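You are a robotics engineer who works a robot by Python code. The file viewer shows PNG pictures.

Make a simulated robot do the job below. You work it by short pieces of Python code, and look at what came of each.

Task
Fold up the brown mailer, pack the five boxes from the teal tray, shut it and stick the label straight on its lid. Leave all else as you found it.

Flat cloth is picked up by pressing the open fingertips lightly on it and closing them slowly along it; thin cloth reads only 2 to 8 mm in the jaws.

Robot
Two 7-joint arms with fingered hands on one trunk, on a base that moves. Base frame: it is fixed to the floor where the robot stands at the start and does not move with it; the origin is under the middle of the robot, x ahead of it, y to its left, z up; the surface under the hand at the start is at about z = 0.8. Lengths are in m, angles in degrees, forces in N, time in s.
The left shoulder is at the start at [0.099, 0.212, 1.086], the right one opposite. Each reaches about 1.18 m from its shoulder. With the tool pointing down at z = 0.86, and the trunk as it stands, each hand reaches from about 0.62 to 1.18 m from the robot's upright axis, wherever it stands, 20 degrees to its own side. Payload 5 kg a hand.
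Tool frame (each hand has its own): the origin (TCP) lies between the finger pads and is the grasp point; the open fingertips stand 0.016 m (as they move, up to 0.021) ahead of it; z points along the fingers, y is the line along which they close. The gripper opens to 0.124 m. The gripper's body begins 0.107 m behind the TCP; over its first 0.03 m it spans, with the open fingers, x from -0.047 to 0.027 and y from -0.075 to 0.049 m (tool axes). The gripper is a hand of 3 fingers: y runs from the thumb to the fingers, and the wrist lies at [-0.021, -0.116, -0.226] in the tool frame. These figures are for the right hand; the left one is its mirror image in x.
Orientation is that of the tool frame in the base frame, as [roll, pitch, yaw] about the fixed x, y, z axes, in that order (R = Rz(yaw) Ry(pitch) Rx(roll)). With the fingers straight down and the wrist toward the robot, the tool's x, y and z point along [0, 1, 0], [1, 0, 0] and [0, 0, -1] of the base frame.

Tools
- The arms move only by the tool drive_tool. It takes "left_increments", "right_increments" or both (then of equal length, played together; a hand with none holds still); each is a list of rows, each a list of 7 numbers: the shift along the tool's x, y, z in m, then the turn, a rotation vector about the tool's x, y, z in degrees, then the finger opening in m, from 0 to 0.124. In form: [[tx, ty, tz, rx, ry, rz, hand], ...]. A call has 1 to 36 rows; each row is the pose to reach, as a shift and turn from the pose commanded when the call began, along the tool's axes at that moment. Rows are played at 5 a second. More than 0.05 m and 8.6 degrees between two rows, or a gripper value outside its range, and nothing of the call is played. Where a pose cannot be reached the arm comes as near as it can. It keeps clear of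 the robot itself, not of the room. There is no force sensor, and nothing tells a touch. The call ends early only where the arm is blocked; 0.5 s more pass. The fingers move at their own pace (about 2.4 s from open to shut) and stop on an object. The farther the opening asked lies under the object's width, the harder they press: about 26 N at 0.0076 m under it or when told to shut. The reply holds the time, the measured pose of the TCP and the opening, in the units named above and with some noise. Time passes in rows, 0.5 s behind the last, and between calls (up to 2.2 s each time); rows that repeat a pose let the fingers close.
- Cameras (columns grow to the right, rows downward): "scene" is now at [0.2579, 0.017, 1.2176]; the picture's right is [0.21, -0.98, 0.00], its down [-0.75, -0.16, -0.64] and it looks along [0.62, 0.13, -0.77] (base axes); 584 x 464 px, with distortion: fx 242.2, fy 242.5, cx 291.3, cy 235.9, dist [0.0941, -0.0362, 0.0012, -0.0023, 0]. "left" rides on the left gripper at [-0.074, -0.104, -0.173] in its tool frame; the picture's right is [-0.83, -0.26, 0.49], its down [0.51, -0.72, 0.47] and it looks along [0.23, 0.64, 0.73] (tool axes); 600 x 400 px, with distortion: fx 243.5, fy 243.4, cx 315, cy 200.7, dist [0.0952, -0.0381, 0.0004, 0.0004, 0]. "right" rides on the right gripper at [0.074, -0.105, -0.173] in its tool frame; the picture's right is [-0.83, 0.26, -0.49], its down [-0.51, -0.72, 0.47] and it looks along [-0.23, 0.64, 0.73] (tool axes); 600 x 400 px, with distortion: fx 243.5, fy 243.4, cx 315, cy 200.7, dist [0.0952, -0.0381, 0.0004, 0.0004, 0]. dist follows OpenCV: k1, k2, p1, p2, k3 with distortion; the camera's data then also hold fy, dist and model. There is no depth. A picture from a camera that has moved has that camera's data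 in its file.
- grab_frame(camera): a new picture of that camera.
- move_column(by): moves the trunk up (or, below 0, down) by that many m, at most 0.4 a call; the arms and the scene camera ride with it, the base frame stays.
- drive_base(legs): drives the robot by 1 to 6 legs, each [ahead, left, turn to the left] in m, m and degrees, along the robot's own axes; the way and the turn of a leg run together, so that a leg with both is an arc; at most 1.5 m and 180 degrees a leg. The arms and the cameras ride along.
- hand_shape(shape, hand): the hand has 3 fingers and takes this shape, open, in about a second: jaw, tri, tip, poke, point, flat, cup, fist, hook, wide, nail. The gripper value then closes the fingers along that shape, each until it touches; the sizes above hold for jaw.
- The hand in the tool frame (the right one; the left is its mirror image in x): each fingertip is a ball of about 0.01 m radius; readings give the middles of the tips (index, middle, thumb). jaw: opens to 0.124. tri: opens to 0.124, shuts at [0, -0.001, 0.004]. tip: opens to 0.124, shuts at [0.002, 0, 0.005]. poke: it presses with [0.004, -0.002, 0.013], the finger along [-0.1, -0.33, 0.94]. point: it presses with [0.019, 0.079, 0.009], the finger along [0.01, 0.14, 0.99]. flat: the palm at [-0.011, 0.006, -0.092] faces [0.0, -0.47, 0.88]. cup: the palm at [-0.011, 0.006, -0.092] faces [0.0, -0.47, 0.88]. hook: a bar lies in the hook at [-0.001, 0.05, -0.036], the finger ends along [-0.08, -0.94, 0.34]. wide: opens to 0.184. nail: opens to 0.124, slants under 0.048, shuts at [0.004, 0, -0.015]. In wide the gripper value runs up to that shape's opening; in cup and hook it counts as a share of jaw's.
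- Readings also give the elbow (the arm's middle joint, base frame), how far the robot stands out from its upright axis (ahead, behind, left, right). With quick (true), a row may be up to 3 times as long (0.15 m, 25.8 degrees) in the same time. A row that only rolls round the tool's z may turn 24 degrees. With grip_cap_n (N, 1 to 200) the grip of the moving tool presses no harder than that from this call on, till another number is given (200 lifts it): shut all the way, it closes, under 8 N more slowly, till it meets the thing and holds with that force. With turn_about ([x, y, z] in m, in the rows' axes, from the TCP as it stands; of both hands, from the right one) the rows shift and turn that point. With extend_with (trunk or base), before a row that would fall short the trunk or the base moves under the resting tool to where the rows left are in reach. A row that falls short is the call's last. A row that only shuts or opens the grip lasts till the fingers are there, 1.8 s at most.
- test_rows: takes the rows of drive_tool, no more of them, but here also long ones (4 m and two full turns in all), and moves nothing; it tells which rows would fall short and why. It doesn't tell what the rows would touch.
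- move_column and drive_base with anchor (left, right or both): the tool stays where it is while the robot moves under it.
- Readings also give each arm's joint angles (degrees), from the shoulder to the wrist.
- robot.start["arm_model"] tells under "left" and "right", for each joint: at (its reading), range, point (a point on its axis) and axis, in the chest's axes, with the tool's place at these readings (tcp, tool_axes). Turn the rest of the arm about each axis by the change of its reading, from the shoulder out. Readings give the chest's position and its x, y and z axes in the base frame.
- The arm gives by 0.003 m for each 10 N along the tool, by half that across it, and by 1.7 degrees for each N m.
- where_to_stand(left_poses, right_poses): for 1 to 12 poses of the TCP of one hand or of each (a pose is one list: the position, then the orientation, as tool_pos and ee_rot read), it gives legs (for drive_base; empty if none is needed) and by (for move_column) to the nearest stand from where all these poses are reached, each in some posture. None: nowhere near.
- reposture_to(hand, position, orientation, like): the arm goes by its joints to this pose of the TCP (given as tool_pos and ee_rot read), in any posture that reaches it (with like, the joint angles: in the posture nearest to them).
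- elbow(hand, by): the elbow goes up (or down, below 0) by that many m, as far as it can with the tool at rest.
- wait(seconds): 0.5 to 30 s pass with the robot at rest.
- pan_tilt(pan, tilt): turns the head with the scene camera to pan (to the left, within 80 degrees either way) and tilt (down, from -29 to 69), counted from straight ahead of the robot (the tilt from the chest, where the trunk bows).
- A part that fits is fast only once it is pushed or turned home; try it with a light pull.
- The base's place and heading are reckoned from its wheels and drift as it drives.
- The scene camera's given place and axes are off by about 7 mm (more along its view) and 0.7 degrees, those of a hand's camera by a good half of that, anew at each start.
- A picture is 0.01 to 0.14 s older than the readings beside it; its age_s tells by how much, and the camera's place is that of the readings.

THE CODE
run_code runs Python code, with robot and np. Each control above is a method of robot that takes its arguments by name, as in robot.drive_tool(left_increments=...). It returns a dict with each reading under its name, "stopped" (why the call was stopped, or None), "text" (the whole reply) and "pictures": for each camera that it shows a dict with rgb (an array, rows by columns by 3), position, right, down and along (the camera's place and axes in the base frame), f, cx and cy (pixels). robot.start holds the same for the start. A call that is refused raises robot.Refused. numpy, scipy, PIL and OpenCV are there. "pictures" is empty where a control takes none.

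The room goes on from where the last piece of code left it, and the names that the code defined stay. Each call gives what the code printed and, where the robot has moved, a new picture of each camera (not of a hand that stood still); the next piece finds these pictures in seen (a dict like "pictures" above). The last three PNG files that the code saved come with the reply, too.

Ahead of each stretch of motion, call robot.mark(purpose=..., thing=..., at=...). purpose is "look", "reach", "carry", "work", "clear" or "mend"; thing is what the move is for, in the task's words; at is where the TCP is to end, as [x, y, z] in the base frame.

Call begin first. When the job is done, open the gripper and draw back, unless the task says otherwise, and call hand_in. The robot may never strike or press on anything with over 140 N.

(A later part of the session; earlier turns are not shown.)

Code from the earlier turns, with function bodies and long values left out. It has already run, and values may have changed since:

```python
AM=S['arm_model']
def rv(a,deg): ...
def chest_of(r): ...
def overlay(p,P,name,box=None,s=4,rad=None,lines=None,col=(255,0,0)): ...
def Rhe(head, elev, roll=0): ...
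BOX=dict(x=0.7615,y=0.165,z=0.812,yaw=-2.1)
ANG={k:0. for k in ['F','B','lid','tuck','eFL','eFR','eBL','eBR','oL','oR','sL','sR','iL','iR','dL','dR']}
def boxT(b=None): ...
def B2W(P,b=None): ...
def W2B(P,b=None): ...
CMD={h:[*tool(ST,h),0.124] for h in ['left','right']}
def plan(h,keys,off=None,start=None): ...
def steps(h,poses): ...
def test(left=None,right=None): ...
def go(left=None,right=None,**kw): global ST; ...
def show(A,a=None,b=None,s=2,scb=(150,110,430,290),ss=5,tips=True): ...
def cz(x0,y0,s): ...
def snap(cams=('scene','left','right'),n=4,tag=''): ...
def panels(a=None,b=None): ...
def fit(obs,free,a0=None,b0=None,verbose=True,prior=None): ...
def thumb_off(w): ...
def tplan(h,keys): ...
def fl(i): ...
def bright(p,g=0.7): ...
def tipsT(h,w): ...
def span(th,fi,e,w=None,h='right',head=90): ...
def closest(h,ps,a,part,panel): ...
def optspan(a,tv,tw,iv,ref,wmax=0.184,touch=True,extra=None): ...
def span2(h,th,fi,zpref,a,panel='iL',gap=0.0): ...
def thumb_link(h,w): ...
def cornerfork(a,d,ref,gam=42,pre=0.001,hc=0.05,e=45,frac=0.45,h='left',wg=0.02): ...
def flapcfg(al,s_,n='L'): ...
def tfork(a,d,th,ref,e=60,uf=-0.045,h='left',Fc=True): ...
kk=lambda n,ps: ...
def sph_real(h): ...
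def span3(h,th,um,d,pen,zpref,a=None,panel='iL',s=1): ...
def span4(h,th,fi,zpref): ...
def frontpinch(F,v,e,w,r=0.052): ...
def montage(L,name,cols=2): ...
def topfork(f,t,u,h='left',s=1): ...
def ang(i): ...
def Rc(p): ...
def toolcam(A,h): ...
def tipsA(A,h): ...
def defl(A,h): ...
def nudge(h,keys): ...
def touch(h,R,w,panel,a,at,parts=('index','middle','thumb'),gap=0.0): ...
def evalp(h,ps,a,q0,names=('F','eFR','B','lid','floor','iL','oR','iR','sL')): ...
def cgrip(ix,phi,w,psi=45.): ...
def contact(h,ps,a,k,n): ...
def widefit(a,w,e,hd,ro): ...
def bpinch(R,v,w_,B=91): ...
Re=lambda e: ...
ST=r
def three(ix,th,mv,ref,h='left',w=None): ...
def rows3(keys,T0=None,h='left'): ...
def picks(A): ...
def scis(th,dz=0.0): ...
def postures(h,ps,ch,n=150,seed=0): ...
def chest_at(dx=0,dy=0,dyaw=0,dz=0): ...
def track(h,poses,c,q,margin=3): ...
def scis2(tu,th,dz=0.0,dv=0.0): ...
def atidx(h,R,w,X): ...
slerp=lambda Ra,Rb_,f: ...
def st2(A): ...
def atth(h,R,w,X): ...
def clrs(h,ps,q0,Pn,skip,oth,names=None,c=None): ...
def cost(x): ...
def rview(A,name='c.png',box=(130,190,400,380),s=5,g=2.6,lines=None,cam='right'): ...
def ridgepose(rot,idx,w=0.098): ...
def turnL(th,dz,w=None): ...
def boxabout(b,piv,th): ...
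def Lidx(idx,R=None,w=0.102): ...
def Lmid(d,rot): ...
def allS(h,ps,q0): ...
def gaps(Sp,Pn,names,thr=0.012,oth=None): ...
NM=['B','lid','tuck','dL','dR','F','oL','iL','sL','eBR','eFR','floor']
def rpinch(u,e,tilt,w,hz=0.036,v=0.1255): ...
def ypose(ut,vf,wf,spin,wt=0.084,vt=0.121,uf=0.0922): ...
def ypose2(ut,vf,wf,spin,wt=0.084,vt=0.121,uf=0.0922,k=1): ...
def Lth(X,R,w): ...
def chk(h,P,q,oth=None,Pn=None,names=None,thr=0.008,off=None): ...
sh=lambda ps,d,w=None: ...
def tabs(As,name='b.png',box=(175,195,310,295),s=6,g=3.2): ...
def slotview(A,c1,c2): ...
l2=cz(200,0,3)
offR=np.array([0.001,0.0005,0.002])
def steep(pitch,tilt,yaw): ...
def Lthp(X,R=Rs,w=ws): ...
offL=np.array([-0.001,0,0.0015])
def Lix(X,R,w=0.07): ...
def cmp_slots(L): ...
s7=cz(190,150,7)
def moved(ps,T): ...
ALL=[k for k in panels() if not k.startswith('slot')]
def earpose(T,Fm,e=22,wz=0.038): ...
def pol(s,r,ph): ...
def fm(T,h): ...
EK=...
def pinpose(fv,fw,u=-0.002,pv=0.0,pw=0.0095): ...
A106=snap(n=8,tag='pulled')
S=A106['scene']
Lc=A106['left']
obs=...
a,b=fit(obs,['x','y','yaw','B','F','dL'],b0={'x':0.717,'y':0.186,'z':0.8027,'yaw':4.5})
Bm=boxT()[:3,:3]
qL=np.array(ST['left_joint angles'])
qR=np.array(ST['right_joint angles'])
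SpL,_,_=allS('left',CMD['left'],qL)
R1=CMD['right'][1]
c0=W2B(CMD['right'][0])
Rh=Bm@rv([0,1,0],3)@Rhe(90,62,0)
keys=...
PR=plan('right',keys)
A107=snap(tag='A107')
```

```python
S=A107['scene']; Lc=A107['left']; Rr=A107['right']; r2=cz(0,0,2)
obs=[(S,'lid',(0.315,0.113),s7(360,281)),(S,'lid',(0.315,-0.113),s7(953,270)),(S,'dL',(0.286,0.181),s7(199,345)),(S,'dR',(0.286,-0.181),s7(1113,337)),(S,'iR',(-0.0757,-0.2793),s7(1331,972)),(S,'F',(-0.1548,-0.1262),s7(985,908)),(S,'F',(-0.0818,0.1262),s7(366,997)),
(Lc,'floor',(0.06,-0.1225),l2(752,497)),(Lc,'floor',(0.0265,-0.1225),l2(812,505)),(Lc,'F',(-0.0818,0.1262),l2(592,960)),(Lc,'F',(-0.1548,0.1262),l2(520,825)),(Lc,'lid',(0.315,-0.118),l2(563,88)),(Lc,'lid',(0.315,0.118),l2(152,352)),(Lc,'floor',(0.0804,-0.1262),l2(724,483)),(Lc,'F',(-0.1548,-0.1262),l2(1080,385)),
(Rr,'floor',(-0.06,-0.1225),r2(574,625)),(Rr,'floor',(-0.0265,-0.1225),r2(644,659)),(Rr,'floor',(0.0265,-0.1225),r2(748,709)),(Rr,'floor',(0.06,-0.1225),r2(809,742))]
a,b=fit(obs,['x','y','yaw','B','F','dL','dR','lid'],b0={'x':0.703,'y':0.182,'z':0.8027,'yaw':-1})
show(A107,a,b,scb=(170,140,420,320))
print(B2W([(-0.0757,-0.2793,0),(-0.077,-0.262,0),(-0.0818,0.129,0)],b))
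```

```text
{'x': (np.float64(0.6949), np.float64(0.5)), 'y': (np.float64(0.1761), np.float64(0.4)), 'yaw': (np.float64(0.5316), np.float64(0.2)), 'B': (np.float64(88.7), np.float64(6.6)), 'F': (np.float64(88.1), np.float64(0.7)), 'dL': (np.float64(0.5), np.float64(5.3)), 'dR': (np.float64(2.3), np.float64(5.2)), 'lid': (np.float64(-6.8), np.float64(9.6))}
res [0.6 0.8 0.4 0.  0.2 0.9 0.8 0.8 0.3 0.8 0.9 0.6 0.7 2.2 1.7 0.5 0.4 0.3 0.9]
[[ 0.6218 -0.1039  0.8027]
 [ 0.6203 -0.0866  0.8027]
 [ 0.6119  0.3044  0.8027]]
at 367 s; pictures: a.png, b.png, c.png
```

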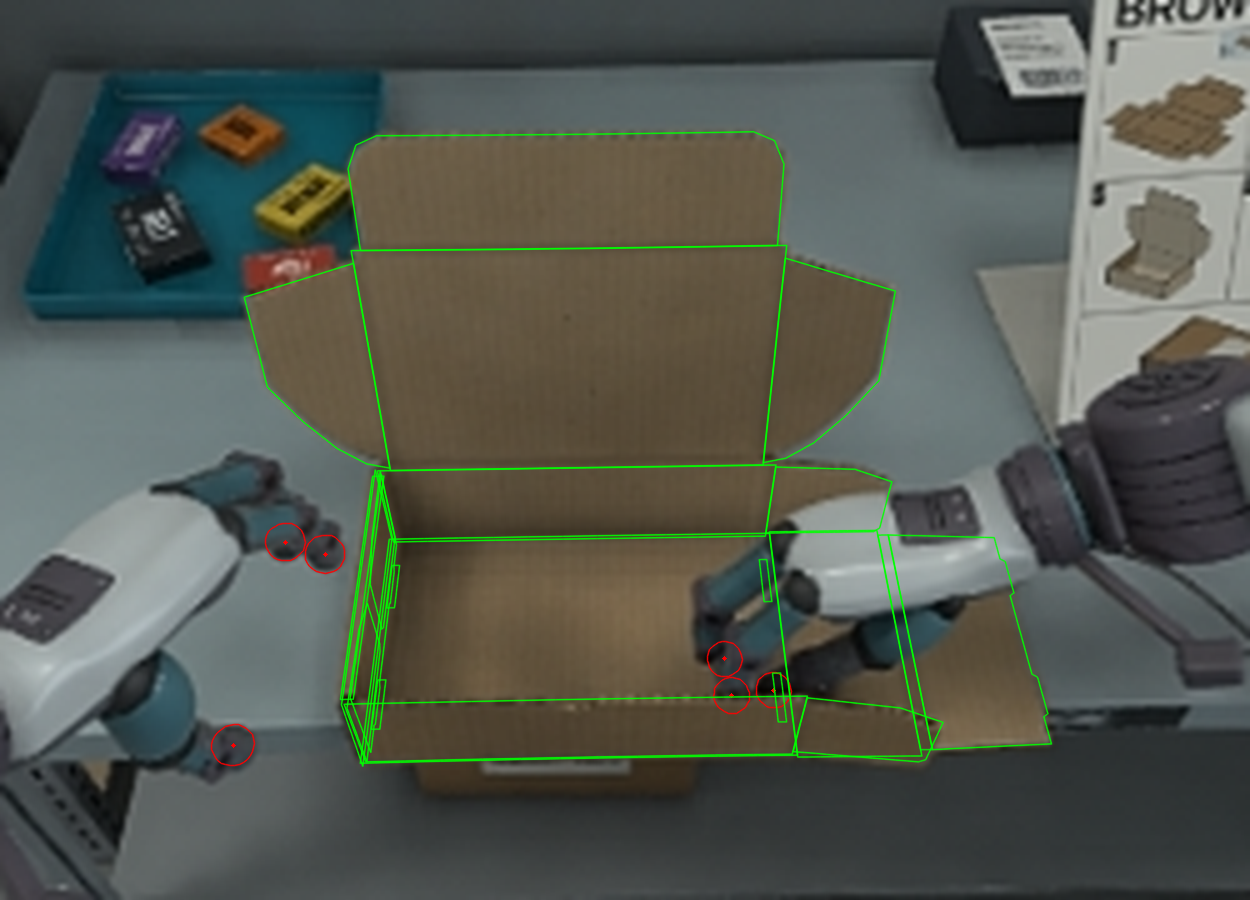

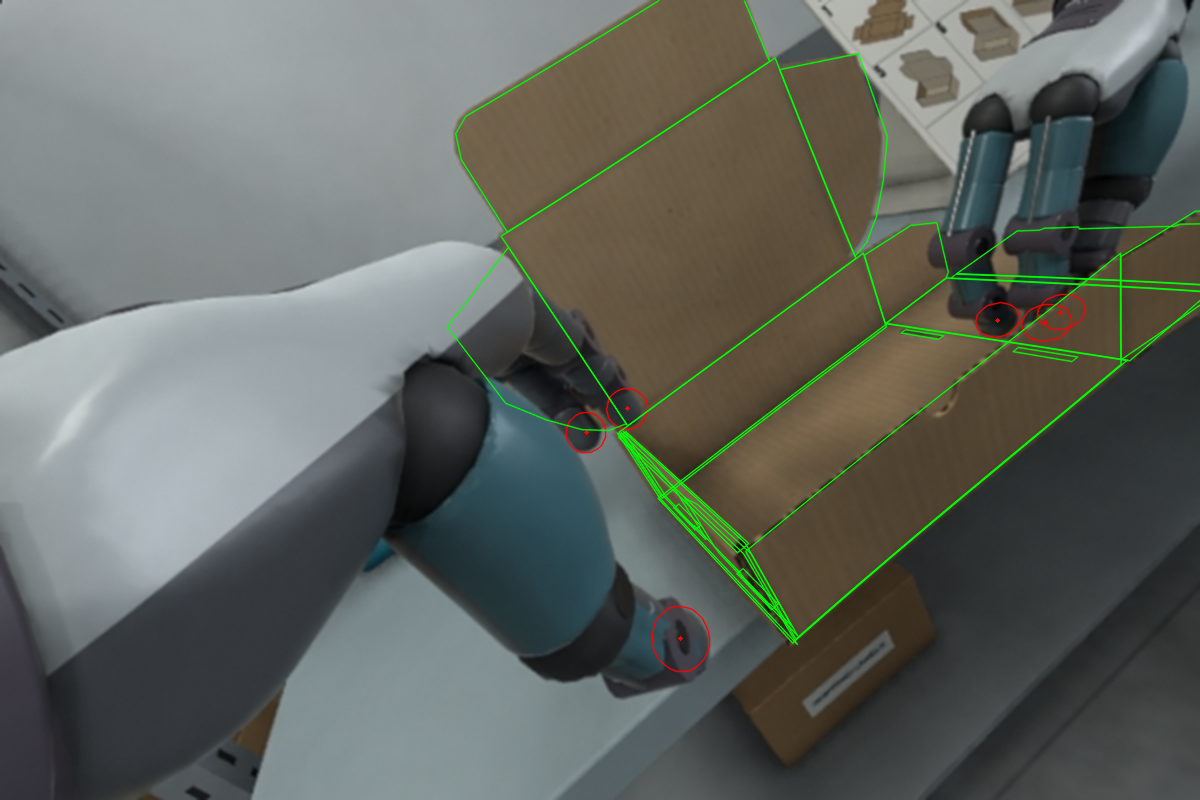

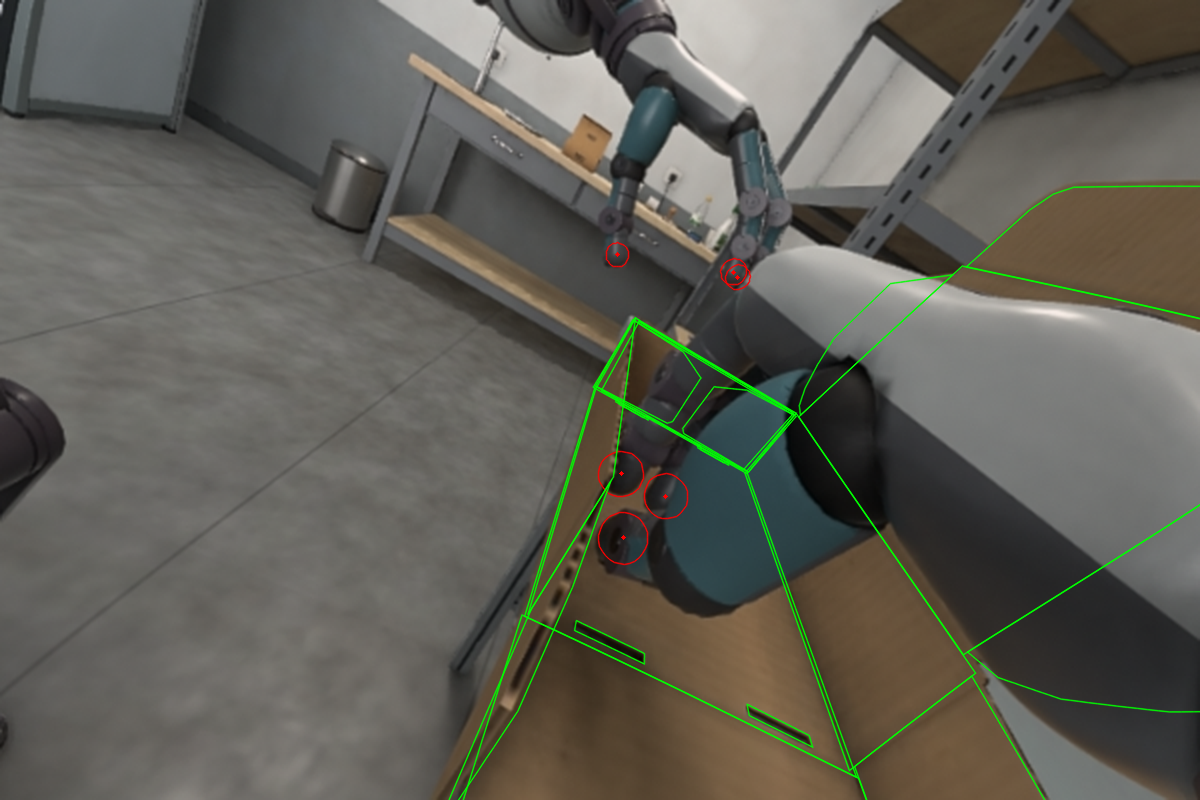

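```python
obs+= [(Rr,'B',(0.1548,-0.1262),r2(987,683)),(Rr,'F',(-0.1548,-0.1262),r2(512,707))]
a,b=fit(obs,['x','y','yaw','B','F','dL','dR','lid'],b0={'x':0.703,'y':0.182,'z':0.8027,'yaw':-1})
Told=boxT({'x':0.701,'y':0.1877,'z':0.8027,'yaw':-1.5})
BOX.update(x=float(b['x']),y=float(b['y']),yaw=float(b['yaw'])); Bm=boxT()[:3,:3]; ANG.update(B=float(a['B']),F=float(a['F']),lid=float(a['lid']),dL=2,dR=1)
EK2=[moved(ps,boxT()@np.linalg.inv(Told)) for ps in EK]
ch=chest_of(ST); qL=np.array(ST['left_joint angles']); qR=np.array(ST['right_joint angles']); print(qR)
PIN,e_=pinpose(-0.118,0.085); SpL,qLp,err=allS('left',PIN,qL); print(qLp.round(),err,e_,gaps(SpL,panels(),NM,0.02))
q=chk('right',EK2,qR,oth=SpL,thr=0.012,off=np.zeros(3))
print(AM['right']['range'])
```

```text
{'x': (np.float64(0.6949), np.float64(0.5)), 'y': (np.float64(0.176), np.float64(0.4)), 'yaw': (np.float64(0.5128), np.float64(0.2)), 'B': (np.float64(83.3), np.float64(1.0)), 'F': (np.float64(87.9), np.float64(0.8)), 'dL': (np.float64(2.1), np.float64(4.5)), 'dR': (np.float64(3.7), np.float64(4.4)), 'lid': (np.float64(1.1), np.float64(1.7))}
res [  0.7   0.7   0.4   0.1   0.2   0.9   0.8   1.    0.2   0.9   0.8   0.8   0.5   2.3   1.8   0.4   0.3   0.4   0.8   1.  125.5]
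[ 109.    50.6 -130.7  105.     2.    33.6   58.6]
[ 52.  37. -52.  99. 107. -49. -67.] 1.0410703557618247e-05 57.38764675315023 {'th-floor': -1, 'wr-dL': 16, 'th-table': 2}
[  88.   66. -129.  122.  125.   55.   23.] 0.0 [[0.018, -0.25, 0.045], [0.014, -0.258, 0.022], [-0.106, -0.179, 0.038]] {'th-eFR': 6}
[  90.   65. -128.  118.  127.   52.   25.] 0.0 [[0.057, -0.255, 0.045], [0.053, -0.263, 0.022], [-0.067, -0.184, 0.038]] {'th-eFR': 4}
[  92.   60. -127.  114.  128.   47.   26.] 0.0 [[0.098, -0.223, 0.045], [0.094, -0.231, 0.022], [-0.031, -0.161, 0.038]] {'in-eBR': 12}
[  99.   57. -132.  105.   98.   32.   53.] 0.0 [[0.112, -0.175, 0.045], [0.11, -0.184, 0.022], [-0.031, -0.161, 0.038]] {'in-eBR': -1}
[  99.   58. -133.  110.  110.   37.   41.] 0.0 [[0.073, -0.172, 0.045], [0.071, -0.181, 0.023], [-0.034, -0.152, 0.038]] {'in-eBR': 3, 'mi-eBR': -5}
[  99.   57. -134.  111.  107.   36.   42.] 0.0 [[0.048, -0.149, 0.046], [0.047, -0.158, 0.023], [-0.037, -0.138, 0.038]] {'mi-eBR': 10}
[ 102.   54. -137.  107.   92.   33.   56.] 0.0 [[0.045, -0.122, 0.046], [0.045, -0.131, 0.023], [-0.043, -0.126, 0.038]] {'mi-eBR': 2}
[[-66.0, 170.0], [-23.0, 147.0], [-147.0, 147.0], [2.0, 144.0], [-164.0, 164.0], [-115.0, 115.0], [-172.0, 172.0]]
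at 367 s; pictures: none, as the robot has not moved
```

```python
ANG.update(F=88,B=83.5,lid=1,dL=2,dR=2)
T0=np.array([-0.110,-0.179]);T1=np.array([-0.067,-0.184]);T2=np.array([-0.031,-0.161])
EK3=[earpose(T0,fm(T0,56.5)),earpose(T1,fm(T1,56.5)),earpose(T2,fm(T2,60.5)),earpose(T2,fm(T2,79)),earpose((-0.034,-0.152),(0.072,-0.180)),earpose((-0.037,-0.138),(0.048,-0.157)),earpose((-0.043,-0.126),(0.045,-0.130))]
p0,R0,w0=CMD['right']; th0=W2B(p0+R0@thumb_off(w0)); print(th0)
RE=EK3[0][1]
kR=[(2,B2W(th0+[0.008,0,0.010]),R0,0.012),(3,B2W(th0+[0.010,-0.008,0.062]),slerp(R0,RE,0.08),0.03),(6,B2W((-0.085,-0.160,0.115)),slerp(R0,RE,0.5),0.08),(6,B2W((-0.118,-0.182,0.085)),slerp(R0,RE,0.92),0.12),(5,B2W((*T0,0.038))-offR,RE,0.124)]
PR=tplan('right',kR); print(len(PR),steps('right',PR))
PIN,e_=pinpose(-0.118,0.085,u=0.0)
pl,Rl,wl=CMD['left']; tl=W2B(pl+Rl@thumb_off(wl)); print(tl)
kL=[(3,B2W(tl+[0.004,-0.004,0.004]),slerp(Rl,PIN[1],0.04),wl),(7,B2W((-0.06,0.115,0.118)),slerp(Rl,PIN[1],0.55),0.10),(6,B2W((-0.008,0.025,0.075)),slerp(Rl,PIN[1],0.95),PIN[2]),(4,B2W((0,0,0.02))-offL,PIN[1],PIN[2]),(2,B2W((0,0,0.0095))-offL,PIN[1],PIN[2])]
PL=tplan('left',kL); print(len(PL),steps('left',PL),PIN[2])
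def chk2(PL,PR,qL,qR,Pn=None,names=None,thr=0.012,every=1):
    Pn=Pn or panels(); n=max(len(PL or []),len(PR or []))
    for i in range(n):
        l=(PL[min(i,len(PL)-1)] if PL else CMD['left']); r=(PR[min(i,len(PR)-1)] if PR else CMD['right'])
        SL_,qL,eL=allS('left',[l[0]+offL,l[1],l[2]],qL); SR_,qR,eR=allS('right',[r[0]+offR,r[1],r[2]],qR)
        if i%every==0 or i==n-1:
            P_=Pn[i] if isinstance(Pn,list) else Pn
            print(i,'L',qL.round().astype(int),round(eL,3),gaps(SL_,P_,names or ALL,thr,SR_),'R',qR.round().astype(int),round(eR,3),gaps(SR_,P_,names or ALL,thr))
    return qL,qR
chk2(PL,PR,qL,qR); test(PL,PR)
```

```text
[-0.0623 -0.1126  0.0397]
22 (np.float64(0.024471460414388878), np.float64(10.268906843940604))
[-0.1216  0.1707  0.1005]
22 (np.float64(0.02245543277318177), np.float64(6.12086408163652)) 0.120046956019007
0 L [ 28  68 -40 141   6 -44  63] 0.0 {} R [ 110   50 -131  105    2   34   59] 0.0 {'in-F': 7}
1 L [ 28  68 -40 141   7 -43  62] 0.0 {} R [ 111   50 -131  105    2   34   60] 0.0 {'in-F': 10}
2 L [ 29  69 -40 140   8 -42  61] 0.0 {} R [ 112   51 -131  106    2   34   61] 0.0 {}
3 L [ 31  69 -41 140  10 -39  59] 0.0 {} R [ 114   53 -131  108    4   33   63] 0.0 {}
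4 L [ 34  69 -44 138  14 -35  54] 0.0 {} R [ 114   55 -130  109    7   32   65] 0.0 {}
5 L [ 39  69 -47 136  21 -31  48] 0.0 {} R [ 112   57 -128  110   10   31   65] 0.0 {}
6 L [ 45  69 -52 134  29 -25  39] 0.0 {} R [ 109   60 -125  111   15   29   65] 0.0 {}
7 L [ 54  69 -60 131  41 -21  28] 0.0 {} R [ 105   63 -121  113   22   27   63] 0.0 {}
8 L [ 62  68 -67 128  56 -17  12] 0.0 {} R [  99   67 -116  115   30   24   60] 0.0 {}
9 L [ 68  67 -73 126  74 -15  -6] 0.0 {} R [  92   70 -110  117   42   21   54] 0.0 {}
10 L [ 68  64 -71 123  90 -18 -24] 0.0 {} R [  85   72 -104  119   54   20   46] 0.0 {}
11 L [ 66  60 -68 119 101 -22 -38] 0.0 {} R [  79   74 -100  121   71   20   34] 0.0 {}
12 L [ 65  56 -66 116 108 -28 -48] 0.0 {} R [ 76  75 -99 123  89  23  22] 0.0 {}
13 L [ 64  52 -64 112 112 -32 -54] 0.0 {} R [  74   75 -100  124  103   29   15] 0.0 {}
14 L [ 64  49 -64 109 114 -36 -59] 0.0 {} R [  73   76 -102  126  113   34   12] 0.0 {}
15 L [ 64  47 -64 107 115 -38 -62] 0.0 {} R [  71   75 -102  127  119   39   11] 0.0 {}
16 L [ 64  45 -64 105 115 -39 -64] 0.0 {} R [  70   75 -103  127  122   42   12] 0.0 {}
17 L [ 63  43 -64 103 116 -40 -67] 0.0 {} R [  69   74 -103  127  124   44   12] 0.0 {}
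18 L [ 62  42 -64 101 116 -41 -69] 0.0 {} R [  68   73 -103  126  125   46   13] 0.0 {}
19 L [ 61  41 -64 100 116 -41 -70] 0.0 {'th-floor': 10} R [  67   72 -103  126  126   48   13] 0.0 {}
20 L [ 61  41 -64  99 117 -41 -71] 0.0 {'th-floor': 3, 'th-table': 6} R [  67   71 -103  124  126   49   14] 0.0 {}
21 L [ 61  41 -64  99 117 -41 -72] 0.0 {'th-floor': -1, 'th-table': 2} R [  66   70 -103  123  126   49   15] 0.0 {'th-eFR': 10}
left 22 rows, max step [0.022 6.121]
right 22 rows, max step [ 0.024 10.269]
every row is in reach
left fingertips at the last pose, as now bent (base frame): [[0.689, 0.072, 0.876], [0.714, 0.072, 0.876], [0.697, 0.161, 0.82]]
right fingertips at the last pose, as now bent (base frame): [[0.66, -0.044, 0.847], [0.656, -0.052, 0.824], [0.634, -0.033, 0.839]]
at 367 s; pictures: scene
```

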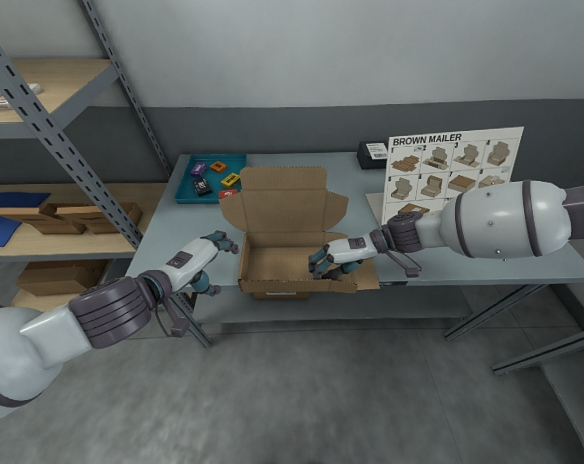

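```python
kR=[(2,B2W(th0+[0.008,0,0.010]),R0,0.012),(3,B2W(th0+[0.010,-0.008,0.062]),slerp(R0,RE,0.08),0.03),(8,B2W((-0.085,-0.160,0.115)),slerp(R0,RE,0.5),0.08),(8,B2W((-0.118,-0.182,0.085)),slerp(R0,RE,0.92),0.12),(5,B2W((*T0,0.038))-offR,RE,0.124)]
PR=tplan('right',kR)
kL=[(3,B2W(tl+[0.004,-0.004,0.004]),slerp(Rl,PIN[1],0.04),wl),(8,B2W((-0.06,0.115,0.118)),slerp(Rl,PIN[1],0.55),0.10),(7,B2W((-0.008,0.025,0.075)),slerp(Rl,PIN[1],0.95),PIN[2]),(4,B2W((0,0,0.018))-offL,PIN[1],PIN[2]),(4,B2W((0,0,0.003))-offL,PIN[1],PIN[2])]
PL=tplan('left',kL); print(len(PL),len(PR),steps('left',PL),steps('right',PR))
robot.mark(purpose='reach',thing='brown mailer: floor (left hand) and right ears (right hand)',at=PR[-1][0].tolist())
go(PL,PR)
A108=snap(tag='A108'); st2(A108); show(A108,scb=(170,140,420,320))
```

```text
26 26 (np.float64(0.019436332417243626), np.float64(5.284697798413355)) (np.float64(0.02471233235525683), np.float64(7.532133302215035))
left pos [0.6978 0.1205 0.8524] err mm [1.4 2.3 8.6] rot err [1.8 0.1 0.2] w 0.1142 jaw q [ 68.  42. -73.  99. 121. -37. -72.] elb [0.44 0.67 1.06]
right pos [ 0.6429 -0.0444  0.8387] err mm [-2.   0.9 -0.7] rot err [ 0.6  0.2 -0. ] w 0.118 jaw q [ 54.  71. -90. 123. 126.  46.  13.] elb [ 0.26 -0.49  1.15]
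t 373.5 stopped None
["left joints allow a turn about the tool's z of: [140.0, -30.0]", "right joints allow a turn about the tool's z of: [30.0, -300.0]"]
[[-0.0048, -0.1181, 0.0814], [0.02, -0.1185, 0.0814], [0.0036, 0.0013, 0.0128]] (array([2. , 1.1, 9.9]), array([1.8, 0. , 0.2])) 
 [[0.0092, -0.2501, 0.0425], [0.0068, -0.2599, 0.0199], [-0.1121, -0.1779, 0.0355]] (array([-0.5,  1.8, -0.1]), array([0.5, 0.2, 0. ]))
at 375 s; pictures: scene, right, left, a.png, b.png, c.png
```

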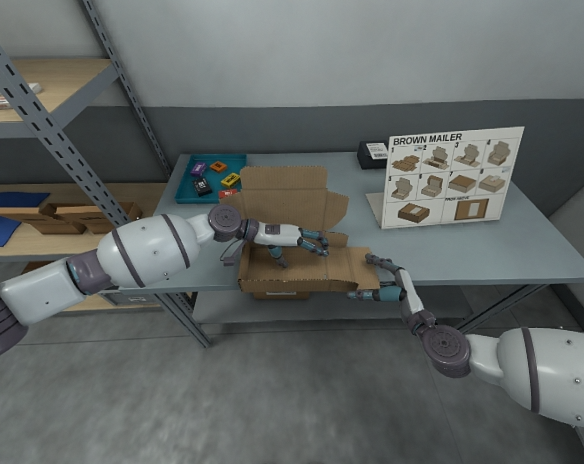

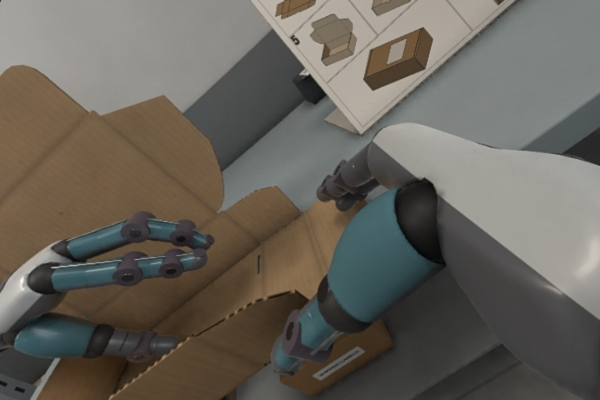

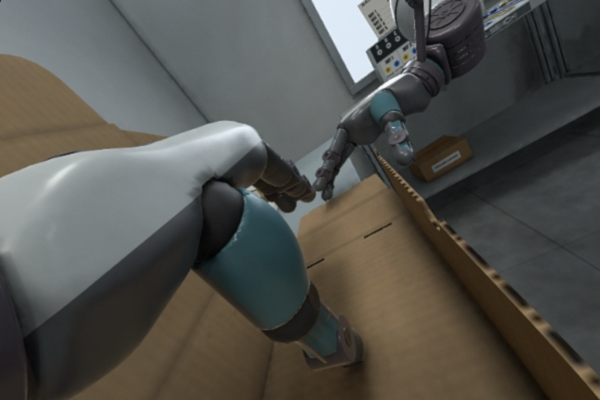

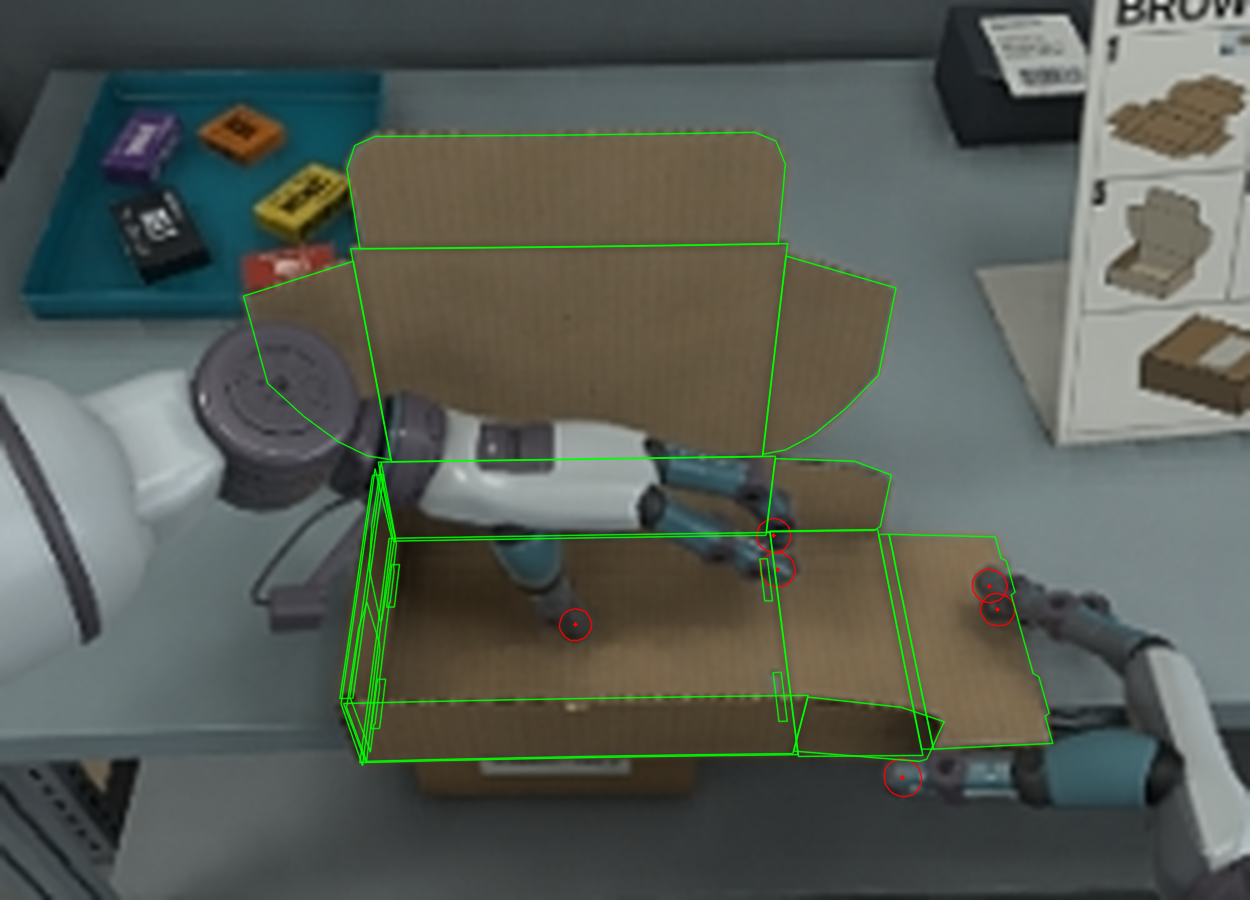

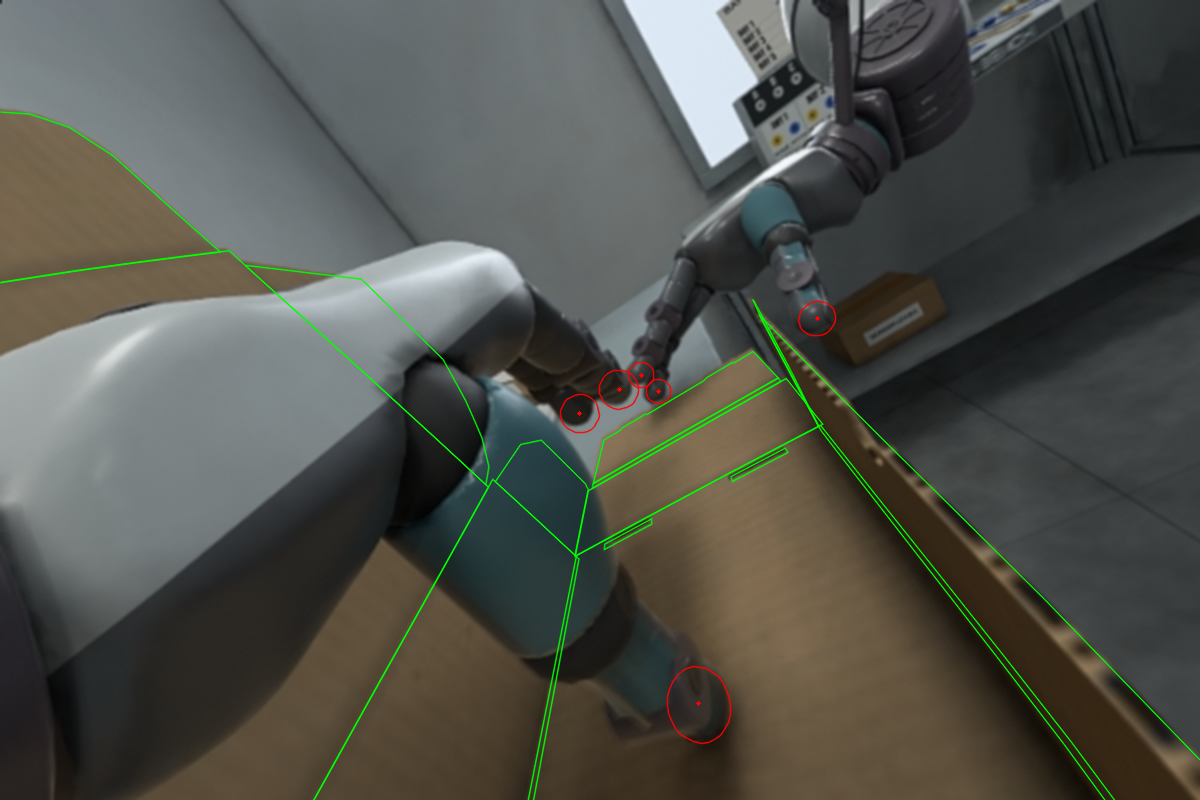

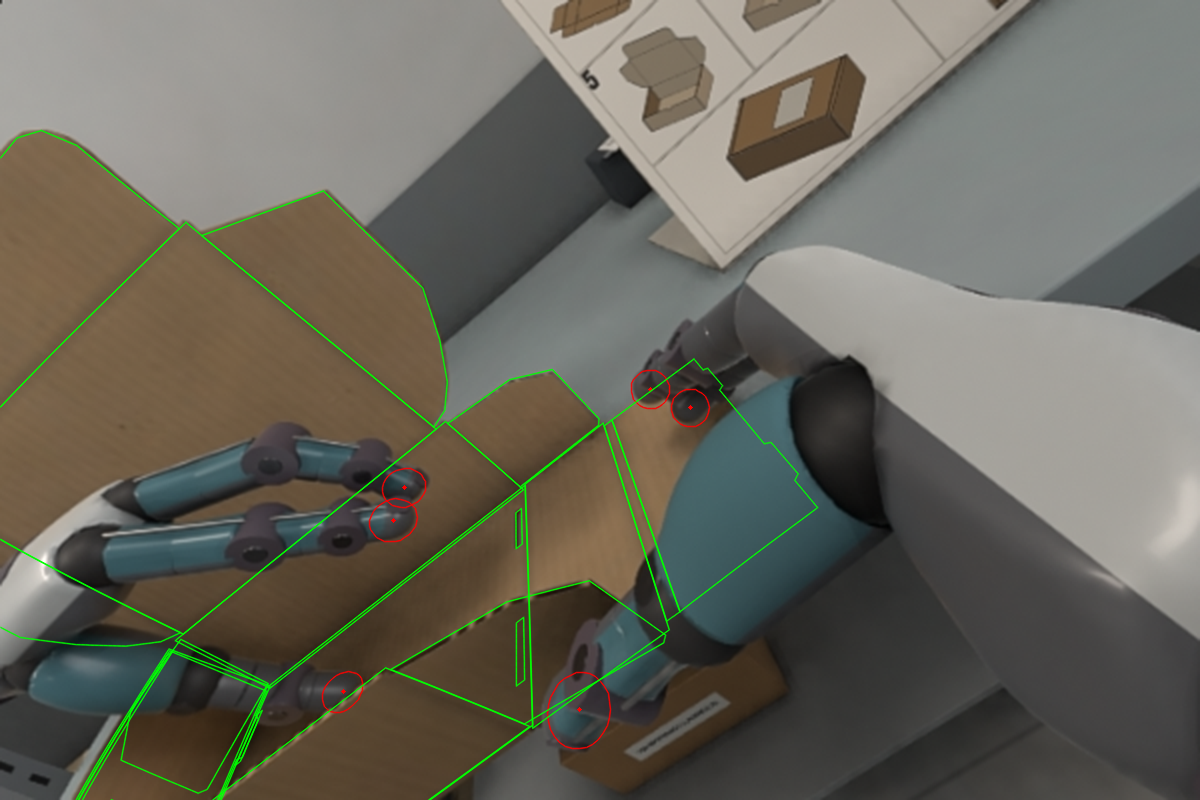

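```python
def thk(n,ps,off=None,dw=0.002):
    off=offR if off is None else off
    return (n,ps[0]+ps[1]@thumb_off(ps[2])-off+np.array([0,0,dw]),ps[1],ps[2])
T15=np.array([-0.046,-0.175])
PR=tplan('right',[thk(5,EK3[1]),thk(3,earpose(T15,fm(T15,57.5))),thk(3,EK3[2])]); print(steps('right',PR))
robot.mark(purpose='work',thing='fold the right ears of the brown mailer inward',at=PR[-1][0].tolist())
go(right=PR)
A109=snap(tag='A109'); st2(A109); show(A109,{'eFR':66},scb=(170,140,420,320))
```

```text
(np.float64(0.009702583600479573), np.float64(1.2592780096464797))
left pos [0.6995 0.1211 0.852 ] err mm [3.1 2.9 8.2] rot err [ 1.5 -0.1  0.1] w 0.1089 jaw q [ 67.  42. -72.  99. 121. -37. -73.] elb [0.44 0.67 1.06]
right pos [ 0.7261 -0.0214  0.8426] err mm [-0.3  0.9  1.2] rot err [ 0.6 -0.2  0.2] w 0.1198 jaw q [ 60.  65. -88. 115. 131.  36.  11.] elb [ 0.31 -0.47  1.13]
t 378.0 stopped None
["right joints allow a turn about the tool's z of: [20.0, -310.0]"]
[[-0.0035, -0.1166, 0.0792], [0.0213, -0.1171, 0.0793], [0.0033, -0.0002, 0.013]] (array([3.7, 2.4, 7.4]), array([ 1.5, -0.1,  0. ])) 
 [[0.0939, -0.2247, 0.0451], [0.0924, -0.2347, 0.0225], [-0.0372, -0.1616, 0.0385]] (array([0.6, 0.5, 0.1]), array([ 0.4, -0.2,  0.1]))
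at 379 s; pictures: scene, right, left, a.png, b.png, c.png
```

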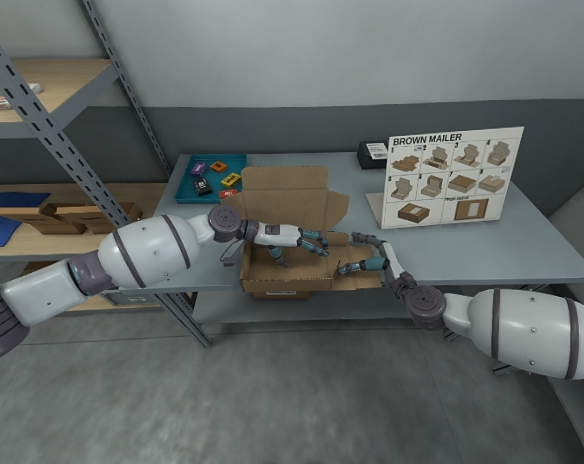

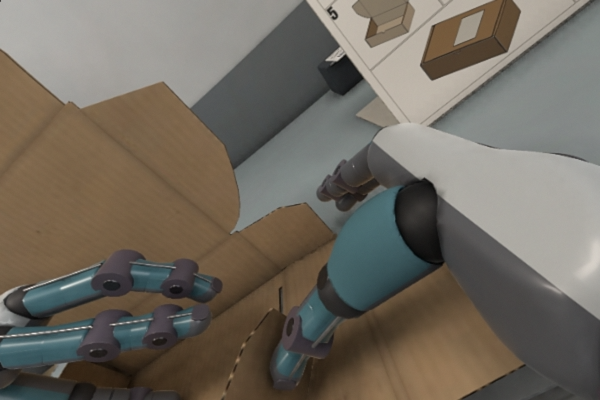

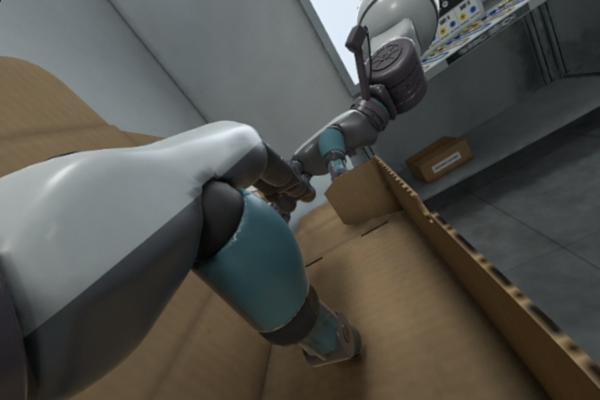

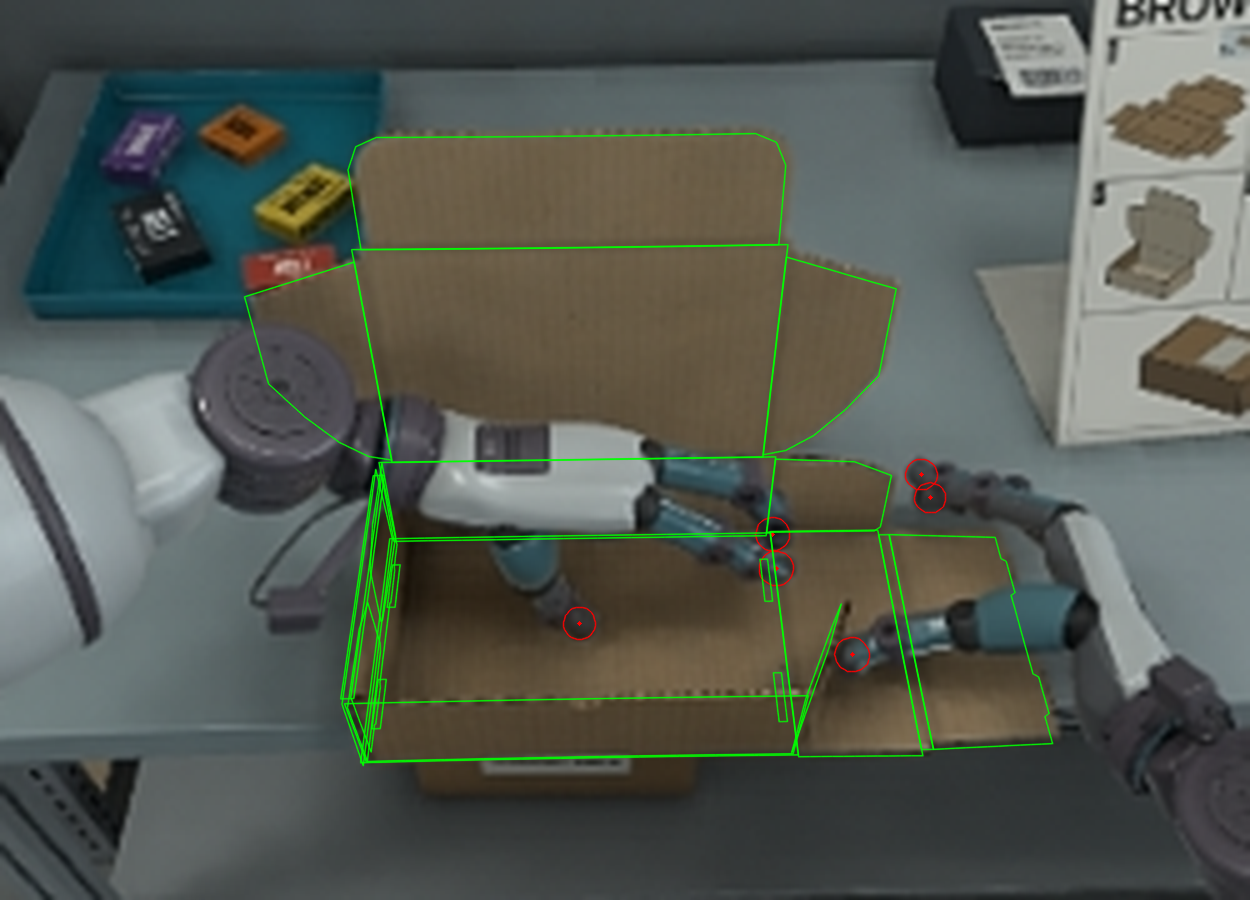

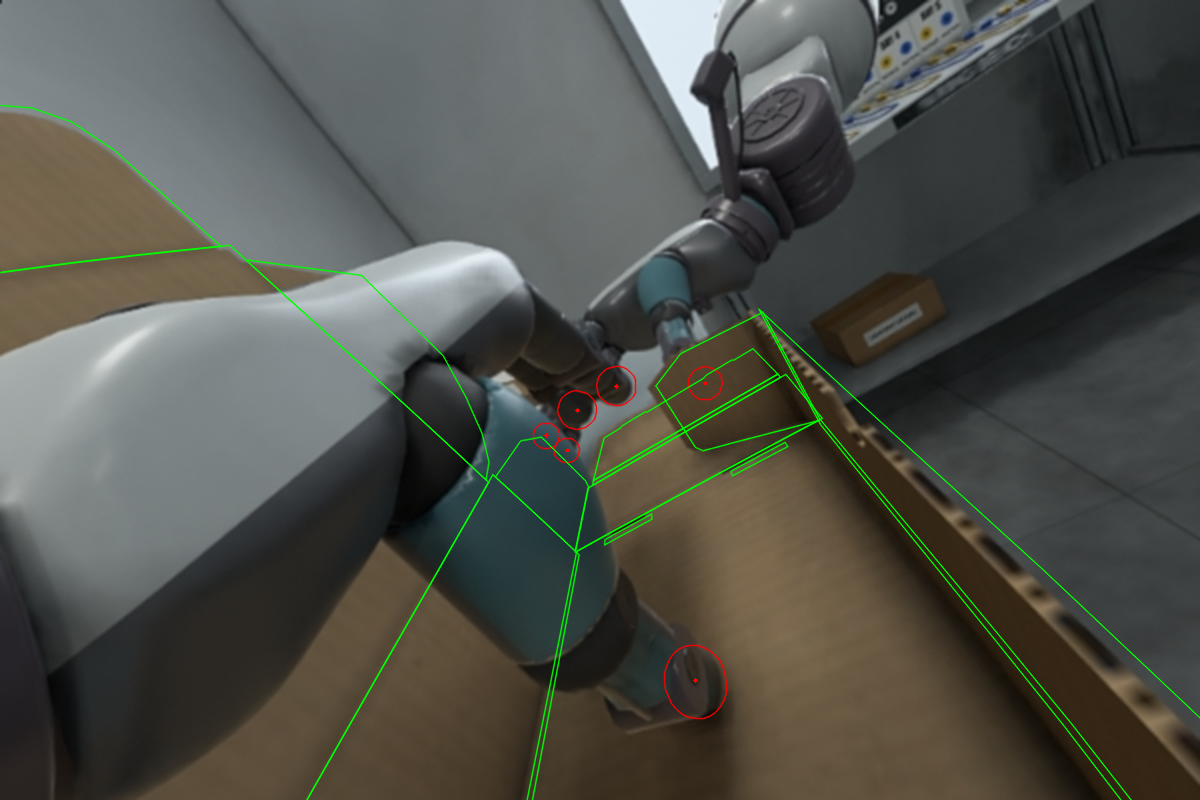

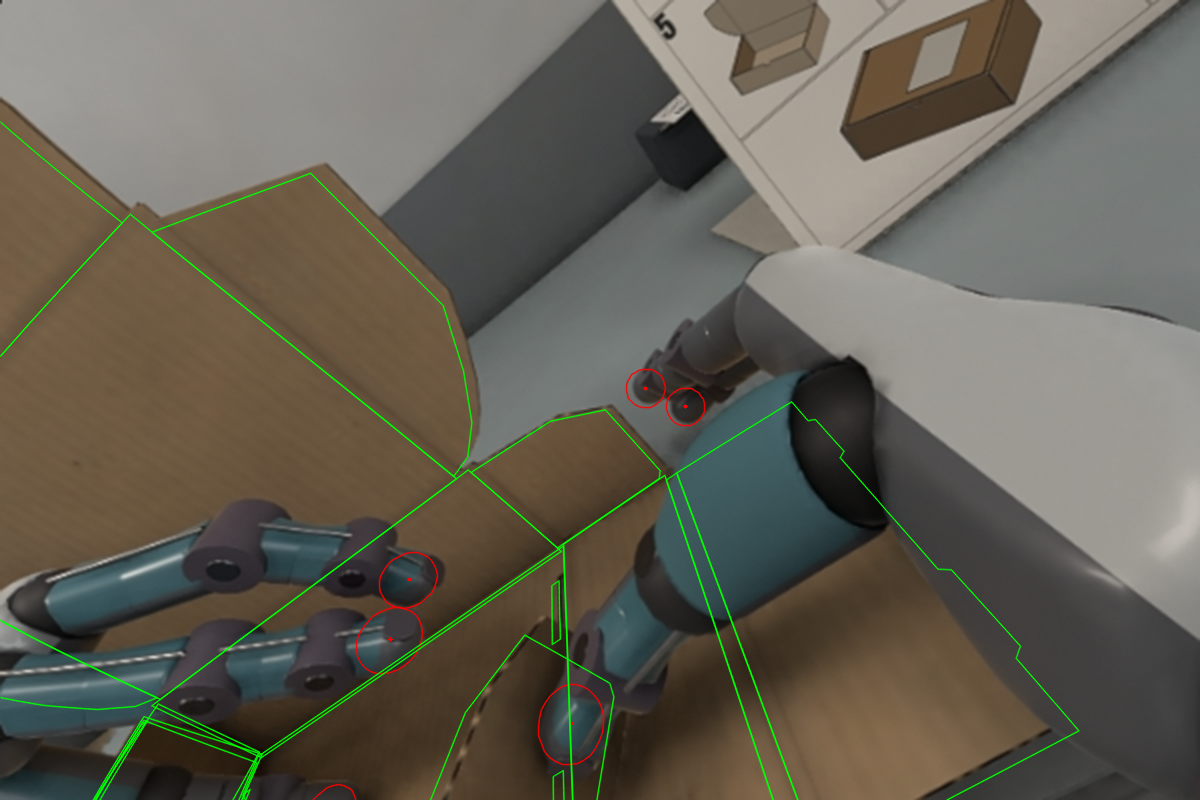

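```python
print(np.round(A108['st']['left_fingertips'],4).tolist(),np.round(A109['st']['left_fingertips'],4).tolist())
A110=snap(tag='A110'); st2(A110)
overlay(A110['scene'],None,'a.png',(190,150,420,320),7); overlay(bright(A110['left']),None,'b.png',(250,100,500,300),5); overlay(bright(A110['right']),None,'c.png',None,2)
```

```text
[[-0.0081, 0.0683, 0.0053], [0.0167, 0.0687, 0.0055], [0.0008, -0.0694, 0.003]] [[-0.0081, 0.0683, 0.0053], [0.0167, 0.0687, 0.0055], [-0.0014, -0.0656, 0.0018]]
[[-0.0027, -0.1171, 0.079], [0.0221, -0.1176, 0.0792], [0.0044, -0.0006, 0.0129]] (array([4.6, 2. , 7.2]), array([ 1.5, -0.2, -0.1])) 
 [[0.094, -0.2245, 0.0451], [0.0924, -0.2345, 0.0225], [-0.0372, -0.1614, 0.0384]] (array([0.6, 0.7, 0. ]), array([ 0.4, -0.2,  0.1]))
at 382 s; pictures: a.png, b.png, c.png
```

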